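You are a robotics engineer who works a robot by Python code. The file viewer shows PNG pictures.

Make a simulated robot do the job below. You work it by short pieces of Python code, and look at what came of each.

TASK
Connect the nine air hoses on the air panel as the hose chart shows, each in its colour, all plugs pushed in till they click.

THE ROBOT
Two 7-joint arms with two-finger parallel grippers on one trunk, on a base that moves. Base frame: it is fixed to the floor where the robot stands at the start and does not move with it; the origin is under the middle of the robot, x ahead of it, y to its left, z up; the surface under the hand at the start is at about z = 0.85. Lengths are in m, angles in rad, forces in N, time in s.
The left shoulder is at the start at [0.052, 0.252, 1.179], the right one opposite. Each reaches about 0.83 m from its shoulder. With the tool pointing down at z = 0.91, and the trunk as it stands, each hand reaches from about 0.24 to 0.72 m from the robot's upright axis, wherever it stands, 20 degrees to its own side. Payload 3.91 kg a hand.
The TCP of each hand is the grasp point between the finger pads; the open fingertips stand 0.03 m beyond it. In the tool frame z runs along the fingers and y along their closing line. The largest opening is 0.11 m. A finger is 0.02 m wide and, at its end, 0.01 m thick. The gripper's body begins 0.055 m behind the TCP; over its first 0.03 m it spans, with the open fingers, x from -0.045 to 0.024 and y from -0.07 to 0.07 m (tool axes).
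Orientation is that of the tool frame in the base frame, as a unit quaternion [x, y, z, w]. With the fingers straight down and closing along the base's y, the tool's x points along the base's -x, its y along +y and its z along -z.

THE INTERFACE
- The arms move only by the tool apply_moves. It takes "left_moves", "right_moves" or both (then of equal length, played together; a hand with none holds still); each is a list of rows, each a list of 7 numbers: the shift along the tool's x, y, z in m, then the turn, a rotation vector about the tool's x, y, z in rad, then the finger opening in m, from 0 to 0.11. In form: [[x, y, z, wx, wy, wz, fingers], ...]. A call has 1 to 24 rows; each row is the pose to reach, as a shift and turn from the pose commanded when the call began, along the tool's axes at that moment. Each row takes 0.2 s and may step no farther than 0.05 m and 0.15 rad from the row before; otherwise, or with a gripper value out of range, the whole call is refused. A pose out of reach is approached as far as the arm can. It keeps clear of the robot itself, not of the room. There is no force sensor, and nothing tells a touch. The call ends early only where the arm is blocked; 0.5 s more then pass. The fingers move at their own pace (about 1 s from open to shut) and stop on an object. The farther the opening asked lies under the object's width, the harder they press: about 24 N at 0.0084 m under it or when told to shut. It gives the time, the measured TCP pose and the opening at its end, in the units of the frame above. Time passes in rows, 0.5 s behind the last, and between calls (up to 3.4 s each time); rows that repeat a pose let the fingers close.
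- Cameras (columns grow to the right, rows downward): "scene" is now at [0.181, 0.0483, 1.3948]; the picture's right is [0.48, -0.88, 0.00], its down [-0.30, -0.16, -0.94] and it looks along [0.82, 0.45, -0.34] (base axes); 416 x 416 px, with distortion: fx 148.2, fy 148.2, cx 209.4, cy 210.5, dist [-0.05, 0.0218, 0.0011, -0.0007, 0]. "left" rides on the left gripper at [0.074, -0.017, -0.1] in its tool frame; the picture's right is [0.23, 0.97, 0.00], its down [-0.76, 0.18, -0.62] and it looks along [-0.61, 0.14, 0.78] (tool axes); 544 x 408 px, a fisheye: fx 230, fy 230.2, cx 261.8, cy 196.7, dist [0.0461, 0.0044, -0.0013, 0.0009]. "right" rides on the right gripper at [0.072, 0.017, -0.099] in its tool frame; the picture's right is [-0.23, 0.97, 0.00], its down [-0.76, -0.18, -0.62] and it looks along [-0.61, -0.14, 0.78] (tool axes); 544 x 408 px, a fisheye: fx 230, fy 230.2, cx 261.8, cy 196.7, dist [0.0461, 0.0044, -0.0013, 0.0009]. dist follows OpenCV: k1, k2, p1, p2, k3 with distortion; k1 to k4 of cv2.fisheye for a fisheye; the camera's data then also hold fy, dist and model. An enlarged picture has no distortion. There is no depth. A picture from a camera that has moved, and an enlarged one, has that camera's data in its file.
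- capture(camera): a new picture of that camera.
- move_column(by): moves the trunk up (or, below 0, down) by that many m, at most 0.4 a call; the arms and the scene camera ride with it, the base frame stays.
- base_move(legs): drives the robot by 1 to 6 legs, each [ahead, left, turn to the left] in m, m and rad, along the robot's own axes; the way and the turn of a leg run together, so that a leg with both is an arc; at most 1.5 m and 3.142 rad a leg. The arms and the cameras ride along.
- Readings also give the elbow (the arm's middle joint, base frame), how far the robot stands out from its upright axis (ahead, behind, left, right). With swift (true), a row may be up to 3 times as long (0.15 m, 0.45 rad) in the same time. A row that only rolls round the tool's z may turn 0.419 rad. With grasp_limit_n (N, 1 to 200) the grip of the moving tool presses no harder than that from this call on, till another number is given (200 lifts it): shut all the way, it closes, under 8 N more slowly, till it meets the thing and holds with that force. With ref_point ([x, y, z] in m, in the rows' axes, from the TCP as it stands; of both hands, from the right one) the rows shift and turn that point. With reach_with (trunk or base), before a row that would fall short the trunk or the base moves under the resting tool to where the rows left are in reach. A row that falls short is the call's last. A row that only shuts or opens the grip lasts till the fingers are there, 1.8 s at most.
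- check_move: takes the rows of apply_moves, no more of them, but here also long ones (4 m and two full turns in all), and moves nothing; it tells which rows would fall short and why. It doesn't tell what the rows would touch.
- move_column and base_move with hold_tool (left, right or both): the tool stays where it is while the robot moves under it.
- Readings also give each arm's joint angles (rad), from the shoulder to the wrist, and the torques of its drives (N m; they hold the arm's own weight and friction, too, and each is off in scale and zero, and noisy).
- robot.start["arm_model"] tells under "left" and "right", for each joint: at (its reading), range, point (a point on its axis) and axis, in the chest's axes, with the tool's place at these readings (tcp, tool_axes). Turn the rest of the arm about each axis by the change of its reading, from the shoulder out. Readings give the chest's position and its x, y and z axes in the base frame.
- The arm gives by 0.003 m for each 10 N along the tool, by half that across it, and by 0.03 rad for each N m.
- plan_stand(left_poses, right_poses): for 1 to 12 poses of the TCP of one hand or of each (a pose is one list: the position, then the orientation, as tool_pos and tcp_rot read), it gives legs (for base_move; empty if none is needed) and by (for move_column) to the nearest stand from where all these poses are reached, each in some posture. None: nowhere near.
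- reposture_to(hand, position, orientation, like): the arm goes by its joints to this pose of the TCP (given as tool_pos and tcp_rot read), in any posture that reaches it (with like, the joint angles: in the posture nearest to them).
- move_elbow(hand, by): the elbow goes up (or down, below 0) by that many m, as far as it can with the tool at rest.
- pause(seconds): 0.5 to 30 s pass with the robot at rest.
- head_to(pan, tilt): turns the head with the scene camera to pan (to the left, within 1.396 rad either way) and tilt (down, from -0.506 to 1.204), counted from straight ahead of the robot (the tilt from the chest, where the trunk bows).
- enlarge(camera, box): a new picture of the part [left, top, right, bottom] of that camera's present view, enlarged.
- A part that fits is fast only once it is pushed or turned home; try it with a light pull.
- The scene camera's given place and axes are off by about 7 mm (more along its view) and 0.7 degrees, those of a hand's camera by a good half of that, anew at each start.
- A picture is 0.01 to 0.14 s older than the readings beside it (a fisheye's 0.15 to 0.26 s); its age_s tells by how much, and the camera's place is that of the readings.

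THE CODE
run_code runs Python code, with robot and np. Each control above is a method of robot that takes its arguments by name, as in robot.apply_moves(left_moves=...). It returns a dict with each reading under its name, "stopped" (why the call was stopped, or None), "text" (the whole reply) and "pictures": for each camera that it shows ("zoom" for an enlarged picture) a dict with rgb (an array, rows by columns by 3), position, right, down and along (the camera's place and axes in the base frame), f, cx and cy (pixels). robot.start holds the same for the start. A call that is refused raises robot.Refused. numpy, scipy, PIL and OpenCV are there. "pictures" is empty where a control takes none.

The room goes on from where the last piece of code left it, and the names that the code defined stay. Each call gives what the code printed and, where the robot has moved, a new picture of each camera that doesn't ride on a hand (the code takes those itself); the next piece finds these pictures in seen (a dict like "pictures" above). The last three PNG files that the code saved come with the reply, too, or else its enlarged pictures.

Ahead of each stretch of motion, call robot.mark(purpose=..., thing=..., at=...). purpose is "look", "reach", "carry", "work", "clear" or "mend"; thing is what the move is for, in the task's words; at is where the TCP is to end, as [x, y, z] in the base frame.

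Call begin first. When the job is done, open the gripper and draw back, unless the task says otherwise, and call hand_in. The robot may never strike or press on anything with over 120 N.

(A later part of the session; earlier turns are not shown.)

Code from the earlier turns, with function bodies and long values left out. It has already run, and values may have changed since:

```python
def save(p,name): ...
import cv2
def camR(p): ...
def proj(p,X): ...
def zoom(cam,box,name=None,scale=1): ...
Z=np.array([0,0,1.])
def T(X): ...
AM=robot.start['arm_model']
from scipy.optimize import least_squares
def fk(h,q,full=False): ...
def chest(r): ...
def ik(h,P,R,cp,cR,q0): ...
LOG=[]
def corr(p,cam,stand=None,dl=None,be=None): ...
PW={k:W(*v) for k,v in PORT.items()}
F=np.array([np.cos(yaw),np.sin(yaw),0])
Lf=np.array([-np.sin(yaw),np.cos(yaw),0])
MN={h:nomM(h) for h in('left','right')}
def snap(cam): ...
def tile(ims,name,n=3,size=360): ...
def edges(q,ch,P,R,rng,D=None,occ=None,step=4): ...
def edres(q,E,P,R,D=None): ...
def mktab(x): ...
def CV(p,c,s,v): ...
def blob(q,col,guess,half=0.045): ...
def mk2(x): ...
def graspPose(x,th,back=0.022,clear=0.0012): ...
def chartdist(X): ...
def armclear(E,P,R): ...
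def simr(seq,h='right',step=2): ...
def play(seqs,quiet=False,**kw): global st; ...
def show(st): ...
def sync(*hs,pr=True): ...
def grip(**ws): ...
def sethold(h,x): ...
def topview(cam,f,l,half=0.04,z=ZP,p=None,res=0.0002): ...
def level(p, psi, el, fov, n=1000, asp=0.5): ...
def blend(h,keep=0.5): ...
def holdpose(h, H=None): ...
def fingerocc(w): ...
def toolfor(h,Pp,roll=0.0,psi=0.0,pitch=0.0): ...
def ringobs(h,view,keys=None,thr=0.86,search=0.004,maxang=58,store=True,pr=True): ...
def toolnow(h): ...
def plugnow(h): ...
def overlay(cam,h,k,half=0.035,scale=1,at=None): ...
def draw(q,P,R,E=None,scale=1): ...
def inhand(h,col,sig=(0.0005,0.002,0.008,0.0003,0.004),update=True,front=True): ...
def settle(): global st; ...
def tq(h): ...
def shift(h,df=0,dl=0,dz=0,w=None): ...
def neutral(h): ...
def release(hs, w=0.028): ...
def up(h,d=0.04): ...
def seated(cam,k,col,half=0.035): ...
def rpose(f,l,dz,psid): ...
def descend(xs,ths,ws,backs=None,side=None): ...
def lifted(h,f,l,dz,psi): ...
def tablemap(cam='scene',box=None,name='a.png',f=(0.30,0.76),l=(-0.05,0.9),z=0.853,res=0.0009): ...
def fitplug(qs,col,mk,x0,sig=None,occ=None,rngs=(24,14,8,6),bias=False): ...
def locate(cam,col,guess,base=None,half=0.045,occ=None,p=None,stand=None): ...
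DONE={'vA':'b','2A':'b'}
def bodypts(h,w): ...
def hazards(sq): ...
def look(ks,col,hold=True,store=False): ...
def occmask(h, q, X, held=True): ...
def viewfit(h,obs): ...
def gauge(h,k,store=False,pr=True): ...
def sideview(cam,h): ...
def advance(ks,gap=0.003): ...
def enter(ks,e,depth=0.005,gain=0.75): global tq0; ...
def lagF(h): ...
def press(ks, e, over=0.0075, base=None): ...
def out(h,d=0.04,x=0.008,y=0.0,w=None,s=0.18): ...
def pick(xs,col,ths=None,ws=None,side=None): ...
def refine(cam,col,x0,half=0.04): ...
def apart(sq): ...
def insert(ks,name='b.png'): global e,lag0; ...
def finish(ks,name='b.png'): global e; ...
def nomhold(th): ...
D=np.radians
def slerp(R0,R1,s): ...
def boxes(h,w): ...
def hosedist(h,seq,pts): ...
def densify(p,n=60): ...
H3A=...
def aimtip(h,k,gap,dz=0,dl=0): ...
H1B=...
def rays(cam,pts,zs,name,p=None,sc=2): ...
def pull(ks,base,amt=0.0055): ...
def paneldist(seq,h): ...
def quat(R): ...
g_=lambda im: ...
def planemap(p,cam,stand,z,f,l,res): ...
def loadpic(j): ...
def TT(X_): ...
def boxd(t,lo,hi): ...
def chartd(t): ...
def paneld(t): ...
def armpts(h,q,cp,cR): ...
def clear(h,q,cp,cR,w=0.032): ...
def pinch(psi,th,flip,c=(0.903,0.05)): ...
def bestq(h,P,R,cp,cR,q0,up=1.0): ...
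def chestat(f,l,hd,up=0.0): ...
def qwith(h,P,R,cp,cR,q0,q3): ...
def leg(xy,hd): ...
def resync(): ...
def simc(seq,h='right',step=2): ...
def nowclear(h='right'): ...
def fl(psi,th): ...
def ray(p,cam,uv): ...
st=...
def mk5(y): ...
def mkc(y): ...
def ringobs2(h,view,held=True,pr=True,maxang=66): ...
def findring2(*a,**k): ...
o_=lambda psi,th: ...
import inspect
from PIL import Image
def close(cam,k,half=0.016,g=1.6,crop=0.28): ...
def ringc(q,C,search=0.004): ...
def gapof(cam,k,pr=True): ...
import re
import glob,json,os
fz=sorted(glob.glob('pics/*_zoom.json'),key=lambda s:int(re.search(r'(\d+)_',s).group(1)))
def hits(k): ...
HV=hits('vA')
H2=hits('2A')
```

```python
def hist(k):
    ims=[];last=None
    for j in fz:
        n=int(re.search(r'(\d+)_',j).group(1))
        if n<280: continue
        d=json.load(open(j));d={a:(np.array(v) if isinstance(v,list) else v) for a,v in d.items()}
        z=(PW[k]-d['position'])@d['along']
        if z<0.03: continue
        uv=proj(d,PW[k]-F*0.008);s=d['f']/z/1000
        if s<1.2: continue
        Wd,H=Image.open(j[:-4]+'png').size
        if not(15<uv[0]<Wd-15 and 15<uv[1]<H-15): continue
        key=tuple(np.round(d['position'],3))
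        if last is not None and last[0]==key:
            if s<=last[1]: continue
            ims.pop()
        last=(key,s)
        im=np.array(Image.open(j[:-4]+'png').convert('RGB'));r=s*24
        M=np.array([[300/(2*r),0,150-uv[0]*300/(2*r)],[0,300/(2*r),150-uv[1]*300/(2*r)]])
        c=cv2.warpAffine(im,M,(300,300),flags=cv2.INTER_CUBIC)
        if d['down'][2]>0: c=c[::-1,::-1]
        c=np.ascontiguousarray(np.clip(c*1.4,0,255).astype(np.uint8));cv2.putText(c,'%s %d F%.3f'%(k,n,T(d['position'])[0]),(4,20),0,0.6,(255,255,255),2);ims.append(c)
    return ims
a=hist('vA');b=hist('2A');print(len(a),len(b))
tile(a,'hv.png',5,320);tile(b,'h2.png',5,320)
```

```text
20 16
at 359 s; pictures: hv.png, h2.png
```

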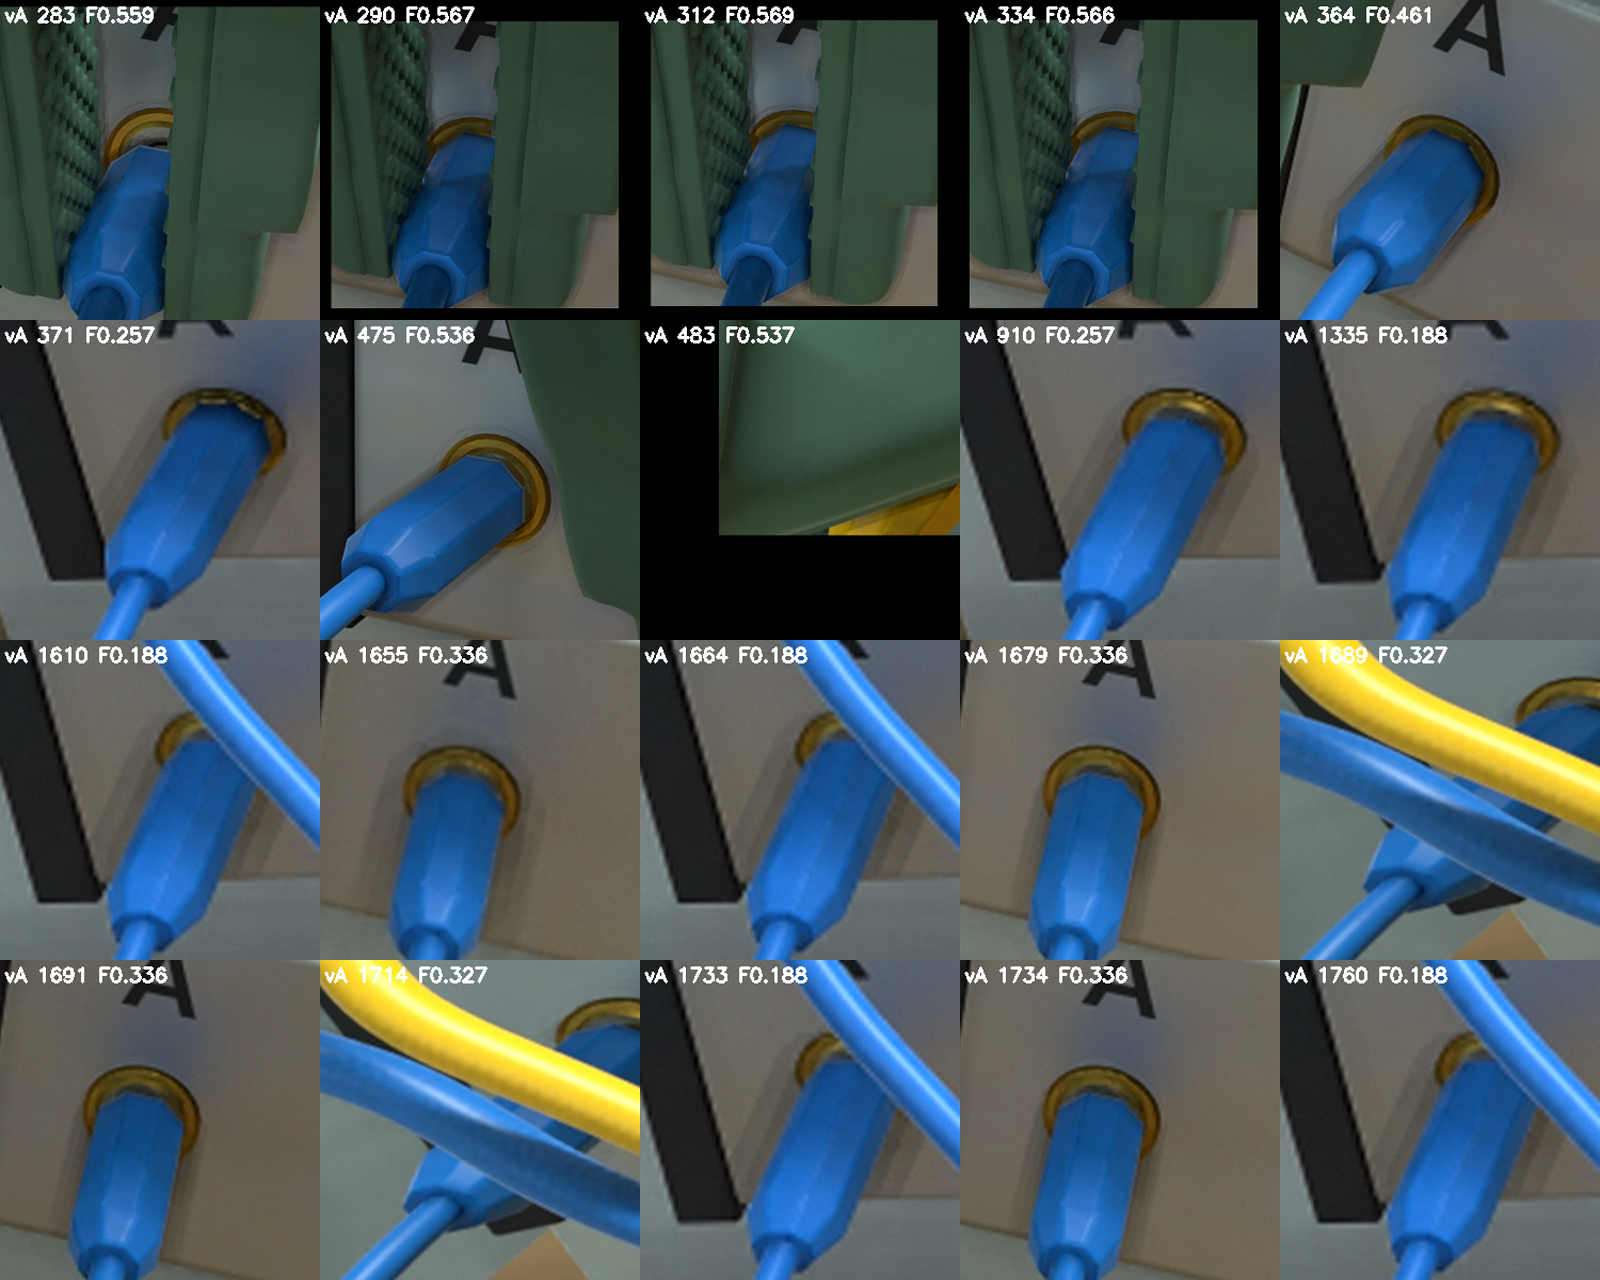

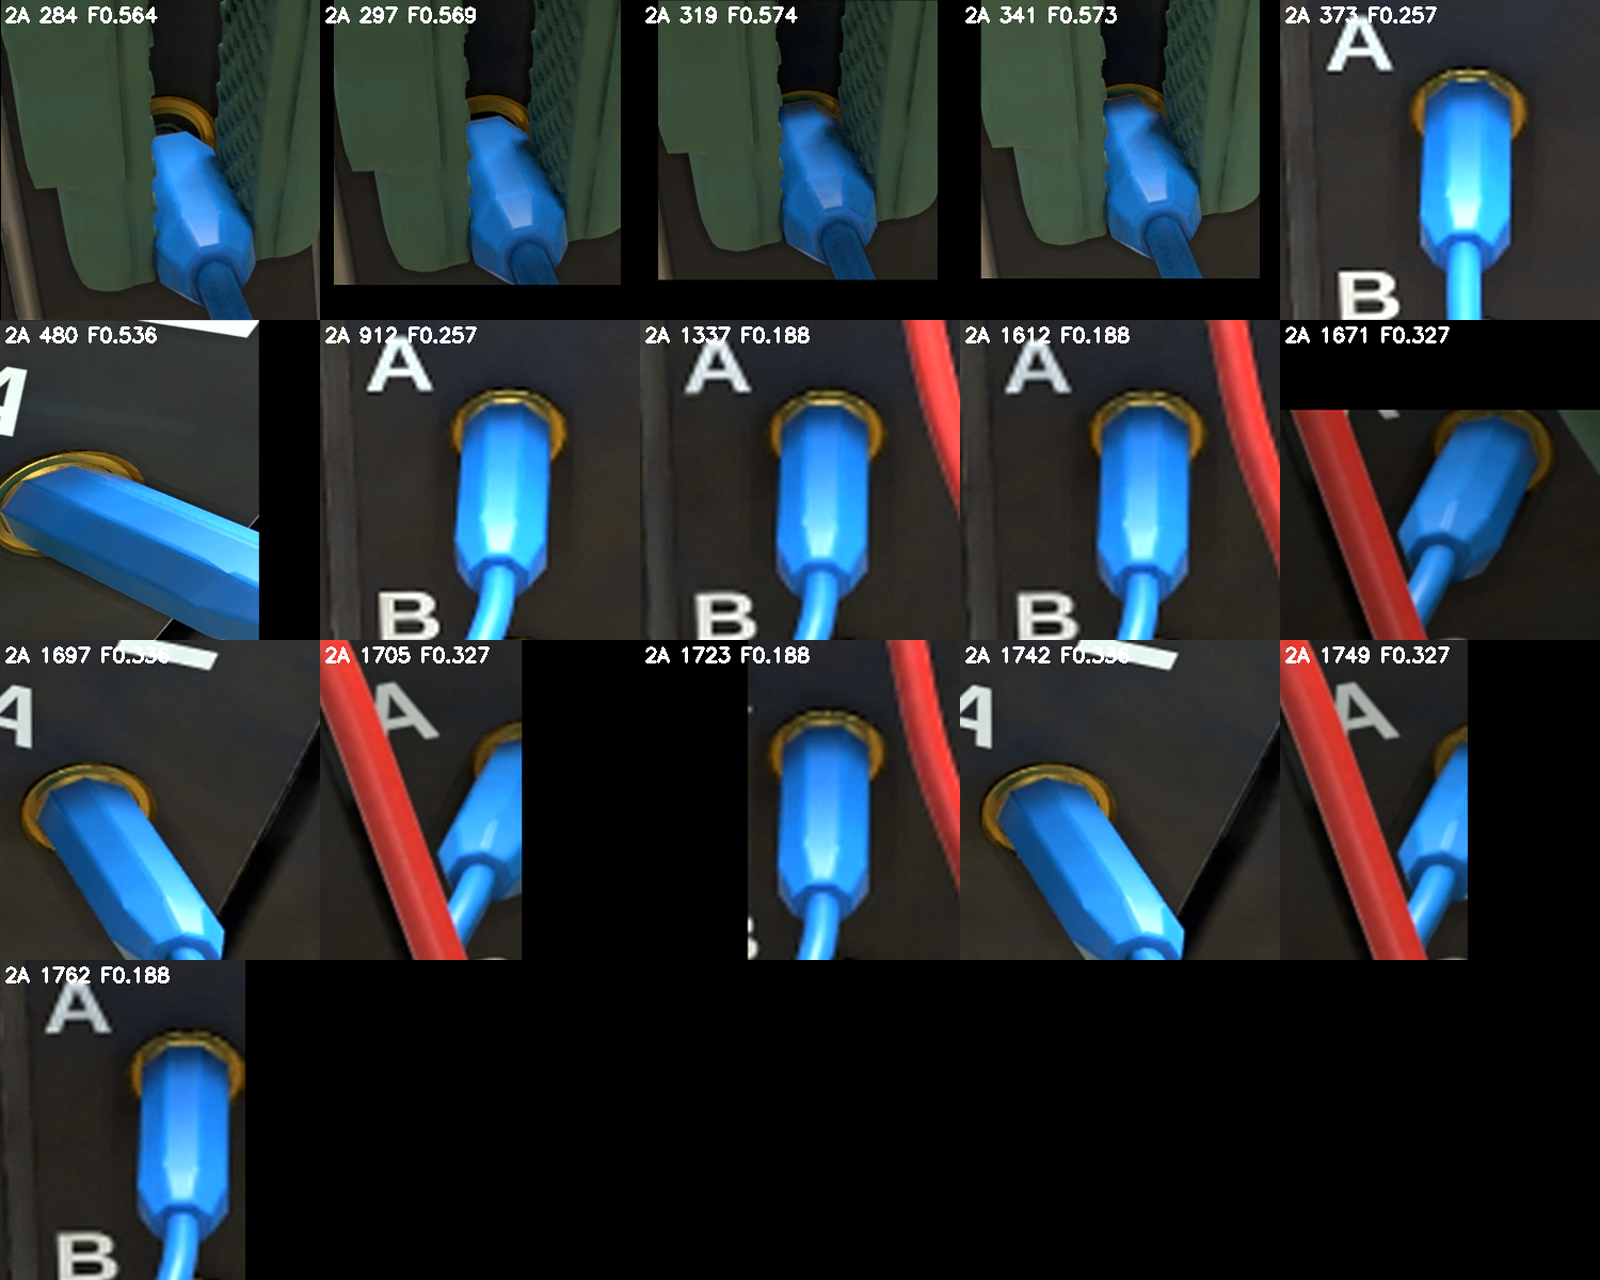

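```python
def parse(t):
    d={}
    for l in t.split('\n'):
        if ': ' in l:
            a,b=l.split(': ',1)
            try: d[a]=eval(b)
            except: pass
    return d
def force(h,s,s0):
    cp,cR=chest(s);q=np.array(s[h+'_joint angles']);J=np.zeros((3,7));P0,R0=fk(h,q);t=np.array([-0.011,0,0.036])
    for i in range(7):
        d=q.copy();d[i]+=1e-5;P1,R1=fk(h,d);J[:,i]=cR@((P1+R1@t)-(P0+R0@t))/1e-5
    dt=np.array(s[h+'_joint torques'])-np.array(s0[h+'_joint torques'])
    return T(np.linalg.lstsq(J.T,dt,rcond=None)[0]).round(1)
S_L=[parse(t) for t in LOG]
for nm,h,i0,i1 in [('vA','left',9,14),('2A','right',9,14),('vB','left',33,37),('2B','right',33,37),('3A','left',47,51),('sA','right',47,51),('sB','right',57,61),('3B','left',64,68),('1B','left',74,78),('gB','right',74,78),('1A','left',83,88),('gA','right',83,88),('P','left',94,98),('sup','right',94,98),('dB','left',116,120),('4B','right',116,120),('dA','left',132,136),('4A','right',132,136)]:
    print(nm,' | '.join('%.1f %s'%(T(S_L[i][h+'_tool_pos'])[0]*1000,force(h,S_L[i],S_L[i0])) for i in range(i0+1,i1+1)))
```

```text
vA 673.3 [ 4.5  2.  -0.3] | 680.7 [12.4 -0.9 -3.7] | 681.2 [16.4  0.7 -2.5] | 680.8 [-3.3  1.4 -1. ] | 679.3 [ 2.3  0.1 -0.7]
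2A 674.5 [4.2 3.9 2.1] | 680.6 [11.   5.1  2.6] | 685.1 [14.1  6.5  4.1] | 684.5 [-7.1 -1.2  4.6] | 682.6 [ 2.   1.8 -1.7]
vB 670.7 [1.7 0.4 0. ] | 680.8 [14.5 -1.1  0.4] | 679.7 [-4.5  0.3 -0.3] | 678.5 [-0.3 -0.4  0.8]
2B 669.9 [ 4.9  2.1 -0.3] | 679.4 [17.7  6.3 -2.4] | 679.1 [-5.4 -0.3  1.2] | 678.4 [ 4.3  2.2 -0.3]
3A 671.0 [ 2.9 -1.   1.1] | 680.8 [15.5 -3.4  4. ] | 681.3 [-0.1  2.1  2. ] | 681.5 [-0.   0.5  0.5]
sA 672.2 [ 3.5 -0.8  0.7] | 683.1 [19.4  2.8  0.2] | 680.4 [-4.8 -2.   3.4] | 680.3 [ 0.7 -0.3  0.1]
sB 673.0 [ 3.9 -0.1 -0.7] | 681.4 [16.   0.  -1.1] | 682.1 [-10.2  -1.4   2.9] | 680.0 [0.4 0.  0.1]
3B 668.1 [ 3.5 -1.7 -1.3] | 676.7 [14.6 -4.6 -0.6] | 676.0 [-4.7 -1.6 -0.2] | 674.6 [-0.8 -1.2  0.8]
1B 666.5 [ 7.4 -5.1 -5.4] | 675.1 [14.9 -4.8 -1.6] | 674.6 [-3.4 -1.  -1.5] | 672.7 [ 3.8 -2.2 -3.3]
gB 672.2 [ 3.3  1.5 -1.3] | 680.7 [24.3  4.1  0.5] | 680.7 [-4.4  2.4 -0. ] | 678.9 [0.  0.6 0.5]
1A 672.0 [ 3.3 -1.1  1.8] | 680.8 [13.2 -2.7  3.1] | 680.6 [0.6 0.9 3.4] | 679.9 [-8.6  2.3  2.7] | 676.9 [ 1.2 -0.6 -0.2]
gA 672.4 [ 5.   1.2 -0.5] | 680.5 [21.8  2.6  1.7] | 679.9 [-5.7 -0.7  0.7] | 679.9 [-2.8 -0.4 -1.2] | 680.7 [ 1.   1.2 -0.1]
P 673.5 [ 5.7 -0.2  1. ] | 683.1 [19.8 -3.6 -1. ] | 681.6 [-5.2  2.1  1.4] | 680.6 [ 1.  -0.7  0.2]
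sup 673.8 [1.5 0.6 1. ] | 682.7 [11.9  3.3  5.2] | 683.4 [-8.4 -2.5  0.3] | 680.5 [-0.9 -0.1 -0.7]
dB 673.7 [ 4.  -1.2  0.8] | 682.8 [13.4 -2.7  2.6] | 683.2 [-6.4 -1.6 -1.5] | 681.6 [ 2.1 -1.2 -1.2]
4B 675.2 [4.3 1.1 0. ] | 685.8 [21.   5.6 -1. ] | 683.5 [-10.   -0.7   1. ] | 683.3 [ 2.   0.8 -1.4]
dA 673.6 [ 3.4 -0.1  1.2] | 683.6 [14.6 -0.2  3.6] | 681.1 [-9.3  1.3  2.3] | 679.1 [ 1.8 -1.  -0.8]
4A 674.9 [6.2 2.3 0.8] | 683.2 [21.7  6.3 -3.6] | 682.7 [-5.5  1.2 -2.3] | 681.4 [ 1.2  0.2 -0.4]
at 359 s; pictures: none, as the robot has not moved
```

```python
pS=zoom('scene',[125,215,265,330]);print(pS['rgb'].shape)
pLz=zoom('left',[10,0,290,240]);print(pLz['rgb'].shape)
pRz=zoom('right',[230,0,530,240]);print(pRz['rgb'].shape)
def big(p,name,flip,s=2.5):
    im=p['rgb'][::-1,::-1] if flip else p['rgb']
    im=cv2.resize(np.ascontiguousarray(im),None,fx=s,fy=s,interpolation=cv2.INTER_CUBIC)
    im=np.clip(im*1.25,0,255).astype(np.uint8)
    for x in range(0,im.shape[1],100): cv2.line(im,(x,0),(x,8),(255,255,255),1);cv2.putText(im,str(x),(x+2,20),0,0.4,(255,255,255),1)
    for y in range(0,im.shape[0],100): cv2.line(im,(0,y),(8,y),(255,255,255),1);cv2.putText(im,str(y),(10,y+4),0,0.4,(255,255,255),1)
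    Image.fromarray(im).save(name);return im
big(pS,'s.png',False);big(pLz,'l.png',True);big(pRz,'r.png',True);
```

```text
(416, 416, 3)
(544, 544, 3)
(544, 544, 3)
at 359 s; pictures: s.png, l.png, r.png
```

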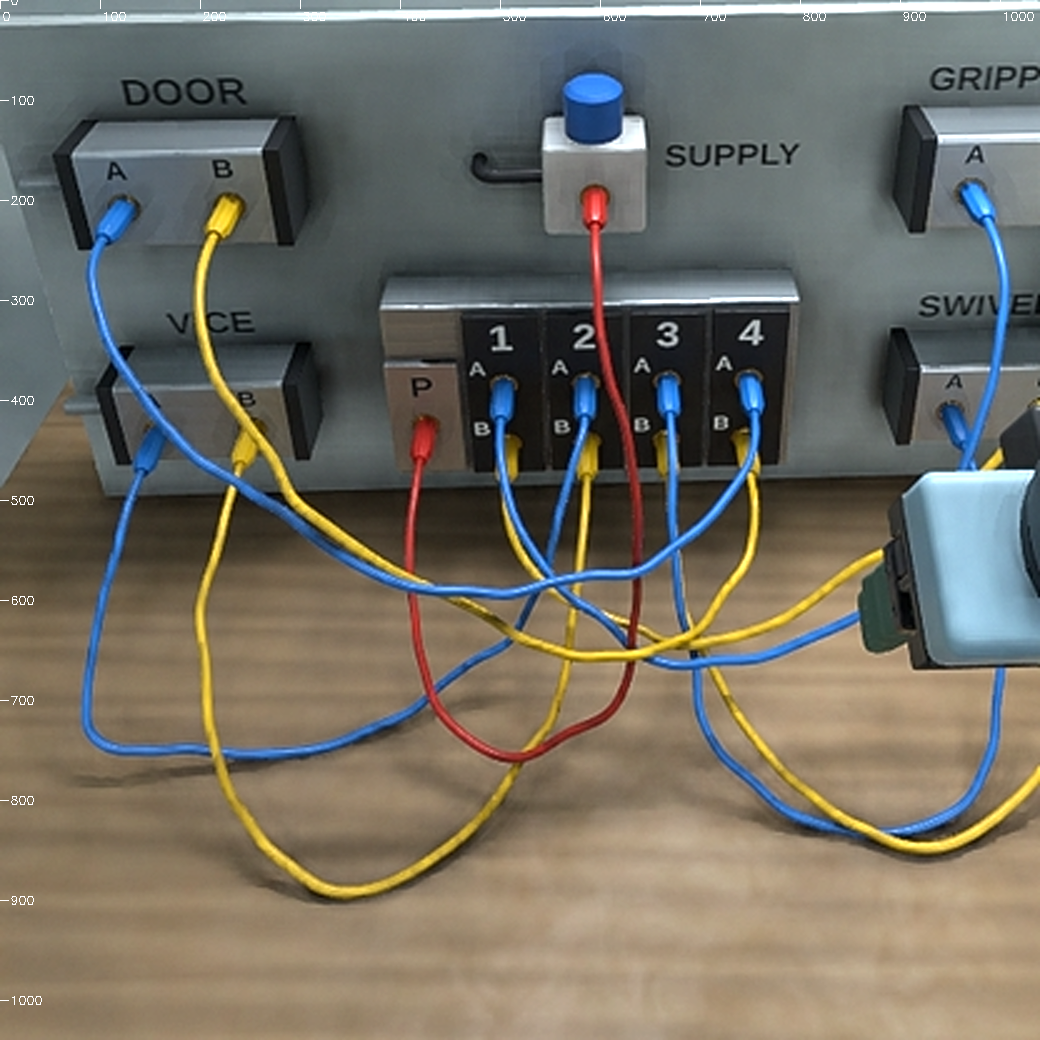

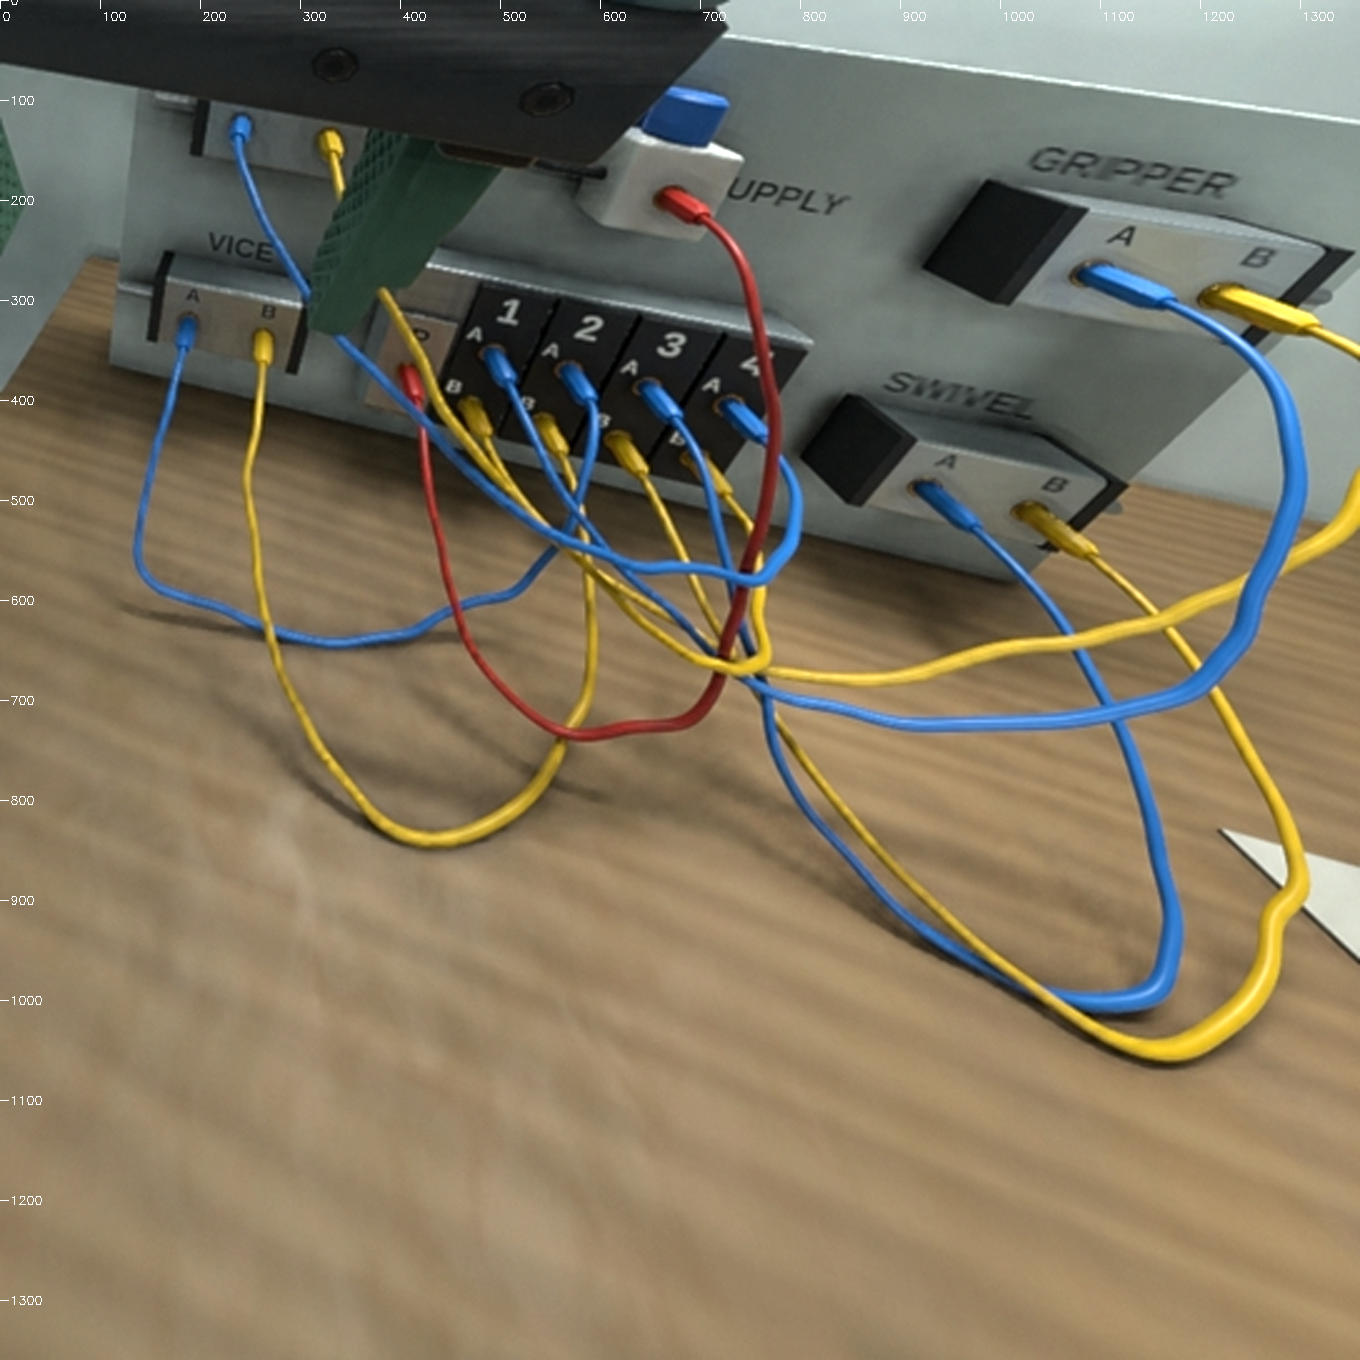

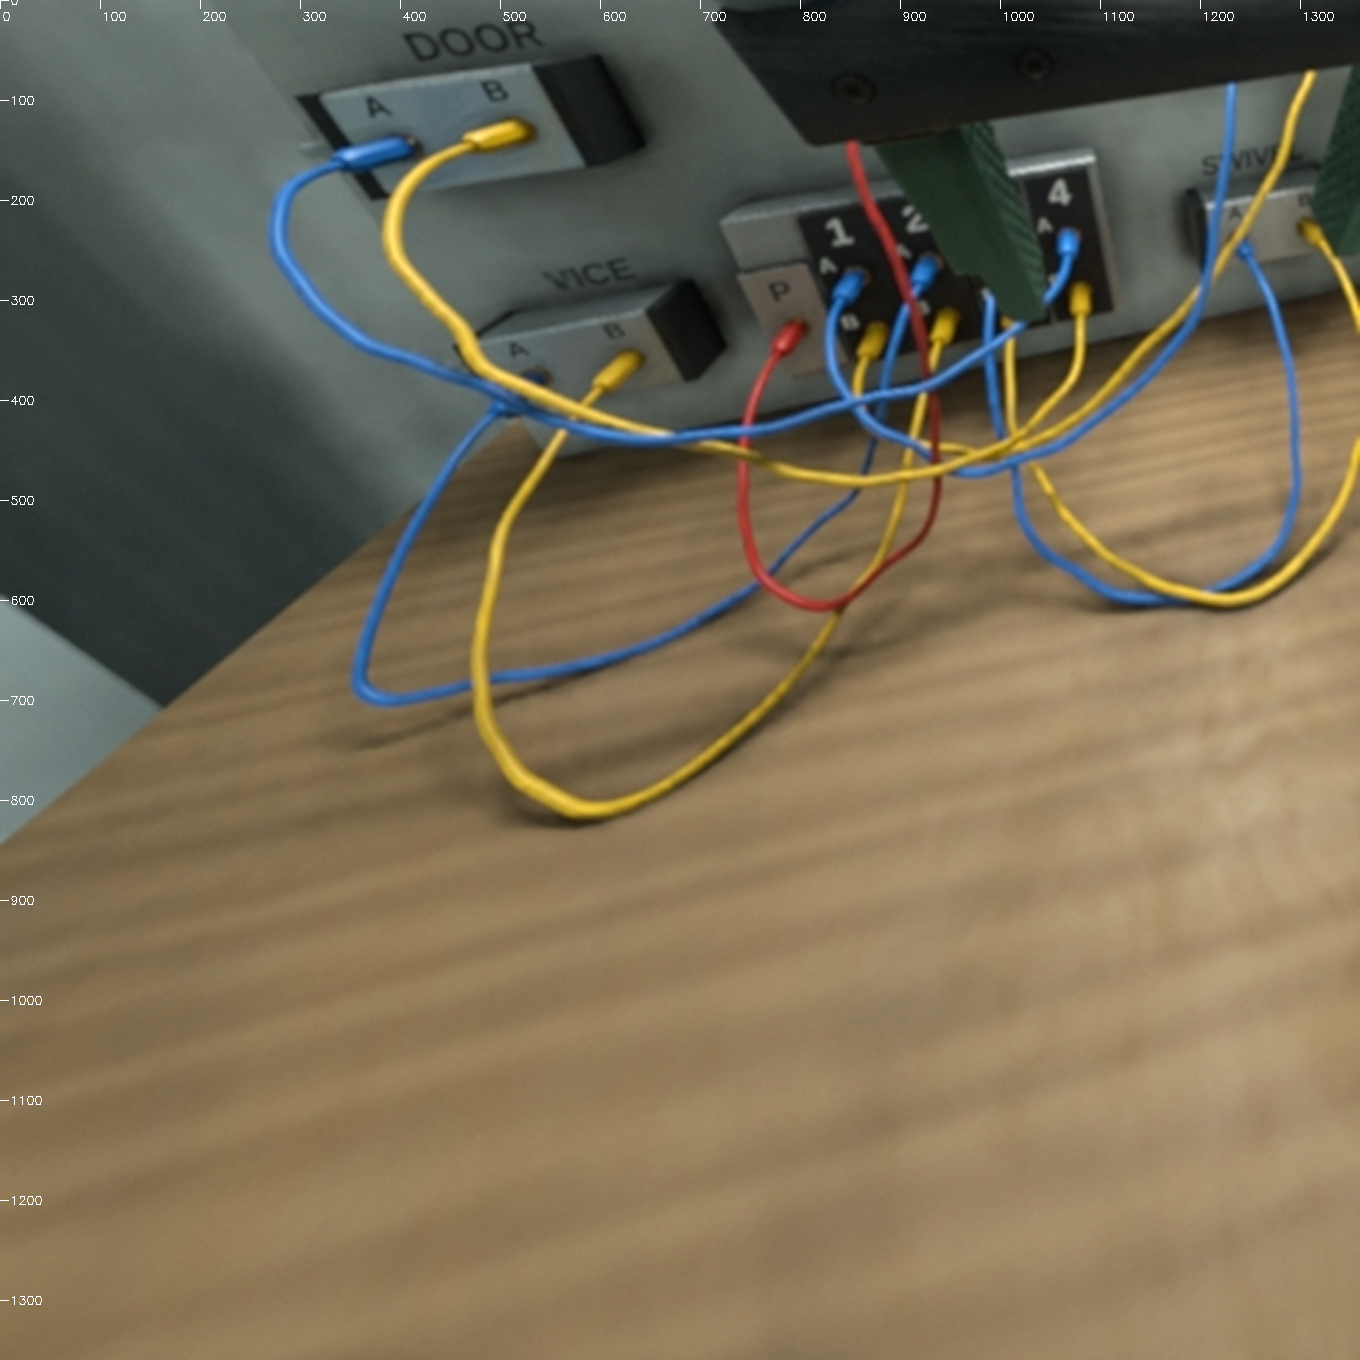

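```python
from scipy.interpolate import CubicSpline
TR={
'dA':dict(ends=('dA','4A'),
 S=[(102,240),(92,270),(97,310),(115,355),(150,405),(190,452),(235,482),(290,517),(350,560),(400,583),(440,591),(500,594),(560,580),(600,575),(640,570),(690,537),(730,495),(752,450),(753,415)],
 L=[(240,140),(245,180),(268,235),(303,290),(340,340),(385,385),(430,425),(490,490),(540,528),(590,550),(640,569),(690,567),(740,578),(765,579),(790,540),(795,495),(782,458),(765,440)],
 R=[(335,160),(295,180),(278,220),(282,255),(315,305),(360,345),(420,365),(480,385),(550,415),(600,434),(650,438),(720,433),(780,425),(850,403),(930,386),(985,352),(1020,326),(1055,292),(1068,255)]),
'dB':dict(ends=('dB','4B'),
 S=[(213,236),(201,275),(200,320),(210,365),(240,415),(270,450),(295,500),(350,542),(420,582),(470,606),(530,642),(580,655),(640,652),(690,636),(720,597),(748,555),(755,510),(752,478)],
 L=[(333,157),(340,195),(385,295),(415,345),(445,410),(490,470),(540,525),(590,568),(640,618),(690,655),(735,669),(765,658),(760,610),(757,550),(745,520),(728,495)],
 R=[(470,143),(425,163),(398,200),(392,245),(415,285),(455,325),(480,368),(540,397),(620,424),(700,442),(790,470),(860,481),(940,470),(1010,447),(1050,408),(1076,370),(1081,315)]),
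'vA':dict(ends=('vA','2A'),
 S=[(140,475),(120,530),(102,600),(90,670),(87,720),(105,747),(160,750),(250,754),(320,746),(410,712),(460,670),(510,642),(535,595),(555,540),(570,475),(583,420)],
 L=[(183,352),(168,400),(148,480),(138,550),(150,585),(200,602),(270,633),(335,643),(410,632),(465,605),(515,592),(550,555),(580,505),(594,450),(592,400)],
 R=[(495,412),(450,465),(405,545),(370,630),(358,685),(385,700),(450,688),(550,671),(640,648),(720,610),(770,575),(820,522),(855,495),(875,440),(890,360),(905,312),(917,288)]),
'vB':dict(ends=('vB','2B'),
 S=[(240,468),(222,525),(203,600),(205,670),(210,740),(230,800),(270,855),(320,888),(360,891),(420,868),(480,815),(520,765),(555,715),(570,650),(580,560),(586,480)],
 L=[(262,365),(257,420),(249,480),(256,560),(270,640),(295,715),(340,780),(385,828),(435,842),(490,826),(540,785),(575,720),(590,660),(590,580),(578,490),(563,450)],
 R=[(598,388),(560,435),(520,495),(497,550),(482,630),(483,710),(515,775),(560,803),(600,809),(680,778),(770,700),(835,615),(880,555),(905,480),(920,400),(938,345)]),
'red':dict(ends=('sup','P'),
 S=[(595,225),(597,290),(604,355),(622,410),(635,480),(637,560),(633,630),(625,690),(605,716),(560,737),(520,757),(480,748),(440,710),(420,660),(411,580),(412,510),(420,460)],
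 L=[(705,217),(735,248),(755,295),(768,370),(775,440),(762,520),(740,600),(720,680),(695,720),(640,726),(580,735),(540,722),(495,678),(465,635),(445,560),(430,480),(420,405)],
 R=[(851,145),(865,195),(895,260),(918,325),(932,400),(938,480),(925,530),(880,570),(840,601),(810,605),(770,585),(748,540),(743,470),(752,405),(780,350)]),
'1A':dict(ends=('1A','gA'),
 S=[(500,422),(502,475),(520,535),(555,585),(600,615),(635,650),(680,665),(760,656),(855,618),(968,468),(995,380),(1003,290),(987,218)],
 L=[(510,385),(540,445),(575,510),(620,568),(680,620),(730,668),(780,697),(850,712),(920,724),(1050,720),(1130,710),(1195,692),(1240,635),(1275,560),(1296,490),(1290,410),(1260,360),(1210,320),(1172,301)],
 R=[(840,302),(829,340),(838,385),(865,420),(915,445),(965,473),(1020,460),(1080,430),(1150,370),(1195,315),(1215,240),(1228,150),(1231,85)]),
'1B':dict(ends=('1B','gB'),
 S=[(508,480),(508,520),(525,565),(560,595),(620,622),(690,643),(770,625),(830,588),(880,555)],
 L=[(487,437),(510,485),(560,540),(610,580),(670,615),(730,655),(780,673),(870,680),(950,665),(1020,645),(1100,638),(1180,610),(1260,575),(1330,540),(1358,500)],
 R=[(865,360),(857,395),(940,447),(1000,452),(1060,425),(1120,370),(1190,300),(1240,230),(1285,150),(1310,72)]),
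}
VW={'S':(corr(pS,'scene'),False,416),'L':(corr(pLz,'left'),True,544),'R':(corr(pRz,'right'),True,544)}
def tuv(v,pts):
    u=(np.array(pts,float)+0.5)/2.5-0.5
    return VW[v][2]-1-u if VW[v][1] else u
def segd(u,C):
    a=C[:-1];d=C[1:]-a;w=u[:,None]-a[None];t=np.clip((w*d).sum(-1)/np.maximum((d*d).sum(-1),1e-9),0,1);r=w-t[...,None]*d;n=np.linalg.norm(r,axis=-1);i=n.argmin(1);k=np.arange(len(u))
    return n[k,i]*np.sign(r[k,i,0]*d[i,1]-r[k,i,1]*d[i,0])
HS={}
for nm,t in TR.items():
    A,B=[PW[k]-F*0.030 for k in t['ends']];n=18;s=np.linspace(0,1,n);u=np.linspace(0,1,140)
    # start: scene rays cut at guessed depth
    us=densify(tuv('S',t['S']),n);q=VW['S'][0];X0=[]
    for i,uv in enumerate(us):
        d=camR(q)@np.array([(uv[0]-q['cx'])/q['f'],(uv[1]-q['cy'])/q['f'],1]);ff=0.68-(0.16 if nm in('vA','vB') else 0.11)*np.sin(np.pi*s[i])**0.7
        X0.append(q['position']+d*(ff-q['position']@F)/(d@F))
    X0=np.array(X0)
    if nm=='1B': X0=densify(H1B if np.linalg.norm(H1B[0]-A)<np.linalg.norm(H1B[-1]-A) else H1B[::-1],n)
    def curve(x): return CubicSpline(s,np.vstack([A,x.reshape(-1,3),B]))(u)
    def res(x):
        C=curve(x);K=np.vstack([A,x.reshape(-1,3),B]);r=[segd(tuv(v,t[v]),proj(VW[v][0],C)) for v in 'SLR']
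        l=np.linalg.norm(np.diff(K,axis=0),axis=1)
        r+=[(K[2:]-2*K[1:-1]+K[:-2]).ravel()*120,(l-l.mean())*300,((K[1]-A)/l[0]+F)*2,((K[-2]-B)/l[-1]+F)*2];return np.concatenate(r)
    sol=least_squares(res,X0[1:-1].ravel(),x_scale=0.01,loss='soft_l1',f_scale=2,max_nfev=80)
    C=curve(sol.x);HS[nm]=C
    print(nm,'len %.3f'%np.linalg.norm(np.diff(C,axis=0),axis=1).sum(),[round(float(np.abs(segd(tuv(v,t[v]),proj(VW[v][0],C))).mean()),2) for v in 'SLR'])
    print(np.array([T(x) for x in C[::10]]).round(3).tolist())
```

```text
Traceback (most recent call last):
  File "code219", line 43, in <module>
    us=densify(tuv('S',t['S']),n);q=VW['S'][0];X0=[]
  File "code116", line 10, in densify
    p=np.array(p);s=np.r_[0,np.cumsum(np.linalg.norm(np.diff(p,axis=0),axis=1))];u=np.linspace(0,s[-1],n);return np.array([np.interp(u,s,p[:,i]) for i in range(3)]).T
                                                                                                                                         ~^^^^^
IndexError: index 2 is out of bounds for axis 1 with size 2
at 359 s; pictures: none, as the robot has not moved
```

```python
def densify(p,n=60):
    p=np.array(p);s=np.r_[0,np.cumsum(np.linalg.norm(np.diff(p,axis=0),axis=1))];u=np.linspace(0,s[-1],n);return np.array([np.interp(u,s,p[:,i]) for i in range(p.shape[1])]).T
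HS={}
for nm,t in TR.items():
    A,B=[PW[k]-F*0.030 for k in t['ends']];n=18;s=np.linspace(0,1,n);u=np.linspace(0,1,140)
    us=densify(tuv('S',t['S']),n);q=VW['S'][0];X0=[]
    for i,uv in enumerate(us):
        d=camR(q)@np.array([(uv[0]-q['cx'])/q['f'],(uv[1]-q['cy'])/q['f'],1]);ff=0.68-(0.16 if nm in('vA','vB') else 0.11)*abs(np.sin(np.pi*s[i]))**0.7
        X0.append(q['position']+d*(ff-q['position']@F)/(d@F))
    X0=np.array(X0)
    if nm=='1B': X0=densify(H1B if np.linalg.norm(H1B[0]-A)<np.linalg.norm(H1B[-1]-A) else H1B[::-1],n)
    def curve(x): return CubicSpline(s,np.vstack([A,x.reshape(-1,3),B]))(u)
    def res(x):
        C=curve(x);K=np.vstack([A,x.reshape(-1,3),B]);r=[segd(tuv(v,t[v]),proj(VW[v][0],C)) for v in 'SLR']
        l=np.linalg.norm(np.diff(K,axis=0),axis=1)
        r+=[(K[2:]-2*K[1:-1]+K[:-2]).ravel()*120,(l-l.mean())*300,((K[1]-A)/l[0]+F)*2,((K[-2]-B)/l[-1]+F)*2];return np.concatenate(r)
    sol=least_squares(res,X0[1:-1].ravel(),x_scale=0.01,loss='soft_l1',f_scale=2,max_nfev=80)
    C=curve(sol.x);HS[nm]=C
    print(nm,'len %.3f'%np.linalg.norm(np.diff(C,axis=0),axis=1).sum(),[round(float(np.abs(segd(tuv(v,t[v]),proj(VW[v][0],C))).mean()),2) for v in 'SLR'])
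    print(np.array([T(x) for x in C[::10]]).round(3).tolist())
```

```text
dA len 0.526 [0.5, 0.34, 0.34]
[[0.68, 0.708, 1.122], [0.646, 0.7, 1.116], [0.619, 0.685, 1.096], [0.597, 0.661, 1.077], [0.581, 0.636, 1.057], [0.573, 0.604, 1.038], [0.562, 0.573, 1.02], [0.554, 0.542, 1.002], [0.553, 0.507, 0.992], [0.56, 0.471, 0.985], [0.571, 0.435, 0.981], [0.585, 0.4, 0.977], [0.613, 0.372, 0.978], [0.645, 0.35, 0.981]]
dB len 0.523 [0.51, 0.24, 0.44]
[[0.68, 0.648, 1.122], [0.641, 0.644, 1.115], [0.609, 0.632, 1.095], [0.587, 0.609, 1.072], [0.568, 0.589, 1.047], [0.561, 0.563, 1.022], [0.558, 0.534, 0.999], [0.554, 0.503, 0.98], [0.548, 0.472, 0.96], [0.552, 0.44, 0.943], [0.563, 0.407, 0.93], [0.585, 0.38, 0.922], [0.616, 0.358, 0.919], [0.647, 0.344, 0.928]]
vA len 0.527 [0.42, 0.56, 0.27]
[[0.68, 0.721, 0.952], [0.645, 0.719, 0.943], [0.614, 0.722, 0.924], [0.585, 0.722, 0.902], [0.558, 0.714, 0.88], [0.557, 0.681, 0.869], [0.558, 0.643, 0.862], [0.562, 0.606, 0.857], [0.571, 0.569, 0.857], [0.585, 0.536, 0.867], [0.597, 0.504, 0.885], [0.606, 0.478, 0.909], [0.621, 0.465, 0.944], [0.647, 0.454, 0.972]]
vB len 0.584 [0.57, 0.44, 0.3]
[[0.68, 0.661, 0.952], [0.637, 0.66, 0.945], [0.596, 0.659, 0.928], [0.56, 0.65, 0.907], [0.527, 0.633, 0.884], [0.506, 0.608, 0.857], [0.513, 0.59, 0.821], [0.513, 0.569, 0.813], [0.499, 0.543, 0.843], [0.51, 0.511, 0.865], [0.539, 0.483, 0.877], [0.571, 0.461, 0.89], [0.605, 0.453, 0.913], [0.643, 0.448, 0.93]]
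red len 0.523 [0.47, 0.31, 0.29]
[[0.68, 0.438, 1.123], [0.641, 0.437, 1.112], [0.615, 0.433, 1.083], [0.599, 0.423, 1.047], [0.587, 0.418, 1.009], [0.574, 0.419, 0.971], [0.558, 0.422, 0.934], [0.544, 0.438, 0.906], [0.539, 0.469, 0.888], [0.543, 0.5, 0.881], [0.561, 0.527, 0.893], [0.587, 0.54, 0.913], [0.615, 0.547, 0.933], [0.648, 0.549, 0.949]]
1A len 0.523 [0.55, 0.28, 0.33]
[[0.68, 0.498, 0.983], [0.642, 0.494, 0.977], [0.609, 0.481, 0.962], [0.588, 0.455, 0.946], [0.568, 0.427, 0.934], [0.554, 0.395, 0.93], [0.55, 0.36, 0.941], [0.55, 0.326, 0.956], [0.553, 0.295, 0.978], [0.56, 0.269, 1.004], [0.578, 0.253, 1.033], [0.596, 0.239, 1.063], [0.617, 0.228, 1.092], [0.647, 0.22, 1.115]]
1B len 0.516 [0.5, 0.34, 0.2]
[[0.68, 0.498, 0.933], [0.643, 0.492, 0.932], [0.612, 0.474, 0.929], [0.591, 0.442, 0.927], [0.576, 0.409, 0.924], [0.569, 0.374, 0.929], [0.571, 0.34, 0.944], [0.579, 0.309, 0.963], [0.581, 0.279, 0.985], [0.588, 0.252, 1.009], [0.596, 0.226, 1.034], [0.607, 0.202, 1.06], [0.627, 0.181, 1.084], [0.652, 0.166, 1.105]]
at 359 s; pictures: none, as the robot has not moved
```

```python
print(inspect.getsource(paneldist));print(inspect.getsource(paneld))
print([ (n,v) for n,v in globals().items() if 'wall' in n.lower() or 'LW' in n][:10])
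HS['3A']=H3A
def rtool(th,ph):
    upv=np.cos(ph)*Z+np.sin(ph)*Lf;z=np.sin(th)*F-np.cos(th)*upv;x=-np.cos(th)*F-np.sin(th)*upv
    return np.array([x,np.cross(z,x),z]).T
def gpose(k,th,ph,gap=0.0,back=0.018,zg=0.024):
    R=rtool(th,ph);return PW[k]-F*(gap+back)-R[:,2]*zg,R
def partd(h,P,R,w,pts,r):
    Y=(pts-P)@R;bx=list(boxes(h,w))+[([-0.045,-0.03,-0.13],[0.03,0.03,-0.055]),([0.0,MN[h][0][1]-0.012,-0.155],[0.09,MN[h][0][1]+0.012,-0.11])]
    d=[np.linalg.norm(np.maximum(np.maximum(np.array(lo)-Y,Y-np.array(hi)),0),axis=1).min() for lo,hi in bx]
    for z0,z1,rr in((-0.11,-0.16,0.036),(-0.16,-0.23,0.05)):
        d.append(np.hypot(np.maximum(np.hypot(Y[:,0],Y[:,1])-rr,0),np.maximum(np.maximum(z1-Y[:,2],Y[:,2]-z0),0)).min())
    return min(d)-r,int(np.argmin(d))
def allclear(h,P,R,w,own=None):
    o={}
    for nm,C in HS.items():
        if own is not None: C=C[np.linalg.norm(C-PW[own],axis=1)>0.06]
        o['h'+nm]=partd(h,P,R,w,C,0.0023)
    for k in DONE:
        if k!=own: o[k]=partd(h,P,R,w,np.array([PW[k]-F*s for s in(0.003,0.012,0.02,0.028)]),0.0068)
    n=min(o,key=lambda a:o[a][0]);return round(o[n][0]*1000,1),n,o[n][1]
cp,cR=chest(st);q0=np.array(st['left_joint angles'])
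for k in ['vA','dA','1A','2A']:
    rs=[]
    for th in range(20,71,5):
        for ph in range(-20,61,5):
            P,R=gpose(k,D(th),D(ph));c=allclear('left',P,R,0.024,k);rs.append((c,th,ph))
    rs.sort(key=lambda a:-a[0][0])
    print(k)
    for c,th,ph in rs[:6]+[r for r in rs if (r[1],r[2]) in((30,0),(60,0),(45,0),(30,15),(30,30))]:
        P,R=gpose(k,D(th),D(ph));q,e_=ik('left',P,R,cp,cR,q0);print('  ',th,ph,c,q.round(2),round(e_,4),'elbow',T(armpts('left',q,cp,cR)[0][6]).round(3))
print(np.array(AM['left']['range']).round(2).tolist())
```

```text
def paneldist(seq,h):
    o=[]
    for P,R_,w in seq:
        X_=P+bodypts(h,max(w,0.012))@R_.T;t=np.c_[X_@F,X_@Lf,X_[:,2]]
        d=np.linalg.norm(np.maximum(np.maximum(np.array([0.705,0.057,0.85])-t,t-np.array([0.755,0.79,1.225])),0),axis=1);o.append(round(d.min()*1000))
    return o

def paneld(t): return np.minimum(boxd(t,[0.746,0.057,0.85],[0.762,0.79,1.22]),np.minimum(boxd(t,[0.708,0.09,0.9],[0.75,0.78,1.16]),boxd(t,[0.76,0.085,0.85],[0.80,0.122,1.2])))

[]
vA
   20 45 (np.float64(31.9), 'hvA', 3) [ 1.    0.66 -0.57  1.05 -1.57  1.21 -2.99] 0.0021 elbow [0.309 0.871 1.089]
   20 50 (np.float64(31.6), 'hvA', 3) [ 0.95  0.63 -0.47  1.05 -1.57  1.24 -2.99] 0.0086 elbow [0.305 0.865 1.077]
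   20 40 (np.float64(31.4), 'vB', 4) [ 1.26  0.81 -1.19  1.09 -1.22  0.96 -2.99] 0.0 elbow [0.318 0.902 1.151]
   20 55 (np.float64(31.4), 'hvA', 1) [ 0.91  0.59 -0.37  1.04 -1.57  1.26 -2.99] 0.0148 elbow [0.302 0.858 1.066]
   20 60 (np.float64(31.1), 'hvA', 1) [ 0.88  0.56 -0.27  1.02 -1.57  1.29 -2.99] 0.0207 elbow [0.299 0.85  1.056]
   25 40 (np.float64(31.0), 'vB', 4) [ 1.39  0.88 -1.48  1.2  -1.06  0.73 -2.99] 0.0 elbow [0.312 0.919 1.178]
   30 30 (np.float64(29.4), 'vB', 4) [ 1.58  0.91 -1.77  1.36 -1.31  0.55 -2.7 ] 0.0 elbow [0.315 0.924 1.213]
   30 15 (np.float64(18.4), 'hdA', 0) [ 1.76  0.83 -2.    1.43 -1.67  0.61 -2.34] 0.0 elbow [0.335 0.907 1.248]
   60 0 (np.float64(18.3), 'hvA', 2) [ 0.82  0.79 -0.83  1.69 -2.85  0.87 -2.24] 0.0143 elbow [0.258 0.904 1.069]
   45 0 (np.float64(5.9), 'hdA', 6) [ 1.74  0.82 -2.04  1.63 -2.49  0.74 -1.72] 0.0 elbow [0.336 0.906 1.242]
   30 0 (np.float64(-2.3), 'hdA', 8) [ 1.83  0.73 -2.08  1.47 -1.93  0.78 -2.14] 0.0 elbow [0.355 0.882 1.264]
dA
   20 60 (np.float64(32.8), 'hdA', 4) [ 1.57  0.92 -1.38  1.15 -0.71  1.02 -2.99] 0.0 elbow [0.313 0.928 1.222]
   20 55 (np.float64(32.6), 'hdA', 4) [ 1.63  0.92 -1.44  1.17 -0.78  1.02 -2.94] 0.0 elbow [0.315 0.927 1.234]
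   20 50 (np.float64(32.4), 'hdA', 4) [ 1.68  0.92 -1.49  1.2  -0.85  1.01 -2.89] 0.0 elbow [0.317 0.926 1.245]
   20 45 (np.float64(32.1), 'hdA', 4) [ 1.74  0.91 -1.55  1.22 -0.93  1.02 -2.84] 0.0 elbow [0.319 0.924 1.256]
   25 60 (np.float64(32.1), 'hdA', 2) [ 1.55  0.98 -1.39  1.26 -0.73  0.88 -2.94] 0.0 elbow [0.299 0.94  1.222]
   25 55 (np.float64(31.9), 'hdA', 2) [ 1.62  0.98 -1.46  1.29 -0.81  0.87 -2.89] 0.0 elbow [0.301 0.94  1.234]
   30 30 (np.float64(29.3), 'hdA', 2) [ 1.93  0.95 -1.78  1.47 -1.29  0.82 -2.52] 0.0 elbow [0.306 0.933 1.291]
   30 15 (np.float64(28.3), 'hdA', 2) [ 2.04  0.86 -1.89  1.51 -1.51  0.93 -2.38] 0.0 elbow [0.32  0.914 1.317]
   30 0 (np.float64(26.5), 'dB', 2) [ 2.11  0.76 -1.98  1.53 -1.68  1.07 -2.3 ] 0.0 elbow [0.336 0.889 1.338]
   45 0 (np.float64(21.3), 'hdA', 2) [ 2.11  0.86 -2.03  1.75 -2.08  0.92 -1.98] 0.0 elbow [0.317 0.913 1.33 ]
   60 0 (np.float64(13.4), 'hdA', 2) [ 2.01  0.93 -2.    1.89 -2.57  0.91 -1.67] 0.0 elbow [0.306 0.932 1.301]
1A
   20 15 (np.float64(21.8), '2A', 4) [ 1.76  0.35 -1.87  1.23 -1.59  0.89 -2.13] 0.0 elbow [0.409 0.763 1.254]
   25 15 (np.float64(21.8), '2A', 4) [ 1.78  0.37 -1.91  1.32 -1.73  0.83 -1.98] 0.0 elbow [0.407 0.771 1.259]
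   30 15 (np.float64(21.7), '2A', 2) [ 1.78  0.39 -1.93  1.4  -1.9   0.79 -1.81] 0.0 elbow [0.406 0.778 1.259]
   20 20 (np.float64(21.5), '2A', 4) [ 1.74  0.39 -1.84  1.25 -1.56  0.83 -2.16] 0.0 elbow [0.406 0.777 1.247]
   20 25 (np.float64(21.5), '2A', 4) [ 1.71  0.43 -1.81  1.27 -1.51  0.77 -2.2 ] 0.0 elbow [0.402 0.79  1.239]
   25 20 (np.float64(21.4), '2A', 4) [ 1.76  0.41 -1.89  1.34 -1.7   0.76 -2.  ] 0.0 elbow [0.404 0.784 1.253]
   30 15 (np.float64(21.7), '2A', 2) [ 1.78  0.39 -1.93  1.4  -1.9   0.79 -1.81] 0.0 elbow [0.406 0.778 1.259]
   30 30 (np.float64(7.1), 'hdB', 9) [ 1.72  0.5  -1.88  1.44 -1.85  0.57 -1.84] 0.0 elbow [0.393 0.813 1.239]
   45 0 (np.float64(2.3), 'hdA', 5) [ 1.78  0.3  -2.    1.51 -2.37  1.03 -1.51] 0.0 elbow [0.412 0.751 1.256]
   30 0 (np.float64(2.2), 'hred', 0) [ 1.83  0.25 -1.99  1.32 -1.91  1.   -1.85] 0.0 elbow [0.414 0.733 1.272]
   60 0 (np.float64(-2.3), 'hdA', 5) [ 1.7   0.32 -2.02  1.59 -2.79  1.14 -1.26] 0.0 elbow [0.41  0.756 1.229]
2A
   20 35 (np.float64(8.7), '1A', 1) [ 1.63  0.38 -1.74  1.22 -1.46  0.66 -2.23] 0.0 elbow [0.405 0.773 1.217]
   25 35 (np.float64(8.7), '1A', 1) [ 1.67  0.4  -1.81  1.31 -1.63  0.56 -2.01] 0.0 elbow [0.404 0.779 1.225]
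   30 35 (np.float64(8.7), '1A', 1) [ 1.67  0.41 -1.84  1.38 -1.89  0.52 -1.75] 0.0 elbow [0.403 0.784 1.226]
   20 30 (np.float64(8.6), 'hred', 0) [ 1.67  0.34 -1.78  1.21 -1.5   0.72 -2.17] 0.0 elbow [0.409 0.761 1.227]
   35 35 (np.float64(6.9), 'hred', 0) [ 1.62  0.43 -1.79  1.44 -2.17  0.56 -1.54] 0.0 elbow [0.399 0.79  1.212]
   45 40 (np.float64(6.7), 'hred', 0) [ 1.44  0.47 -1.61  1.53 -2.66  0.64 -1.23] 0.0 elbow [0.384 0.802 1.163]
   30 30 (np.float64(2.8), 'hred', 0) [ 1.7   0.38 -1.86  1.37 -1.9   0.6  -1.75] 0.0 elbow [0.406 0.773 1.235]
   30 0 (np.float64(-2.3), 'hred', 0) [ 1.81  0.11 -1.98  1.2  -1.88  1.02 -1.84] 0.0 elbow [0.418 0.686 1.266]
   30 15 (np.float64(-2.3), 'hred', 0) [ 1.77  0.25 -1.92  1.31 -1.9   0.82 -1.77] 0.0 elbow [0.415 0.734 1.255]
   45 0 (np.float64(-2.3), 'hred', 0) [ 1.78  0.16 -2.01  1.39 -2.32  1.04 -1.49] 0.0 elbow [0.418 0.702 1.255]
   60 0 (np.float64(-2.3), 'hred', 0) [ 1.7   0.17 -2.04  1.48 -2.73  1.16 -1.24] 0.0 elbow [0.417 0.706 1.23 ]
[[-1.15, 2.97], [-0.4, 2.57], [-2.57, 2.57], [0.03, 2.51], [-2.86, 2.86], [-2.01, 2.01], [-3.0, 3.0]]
at 359 s; pictures: none, as the robot has not moved
```

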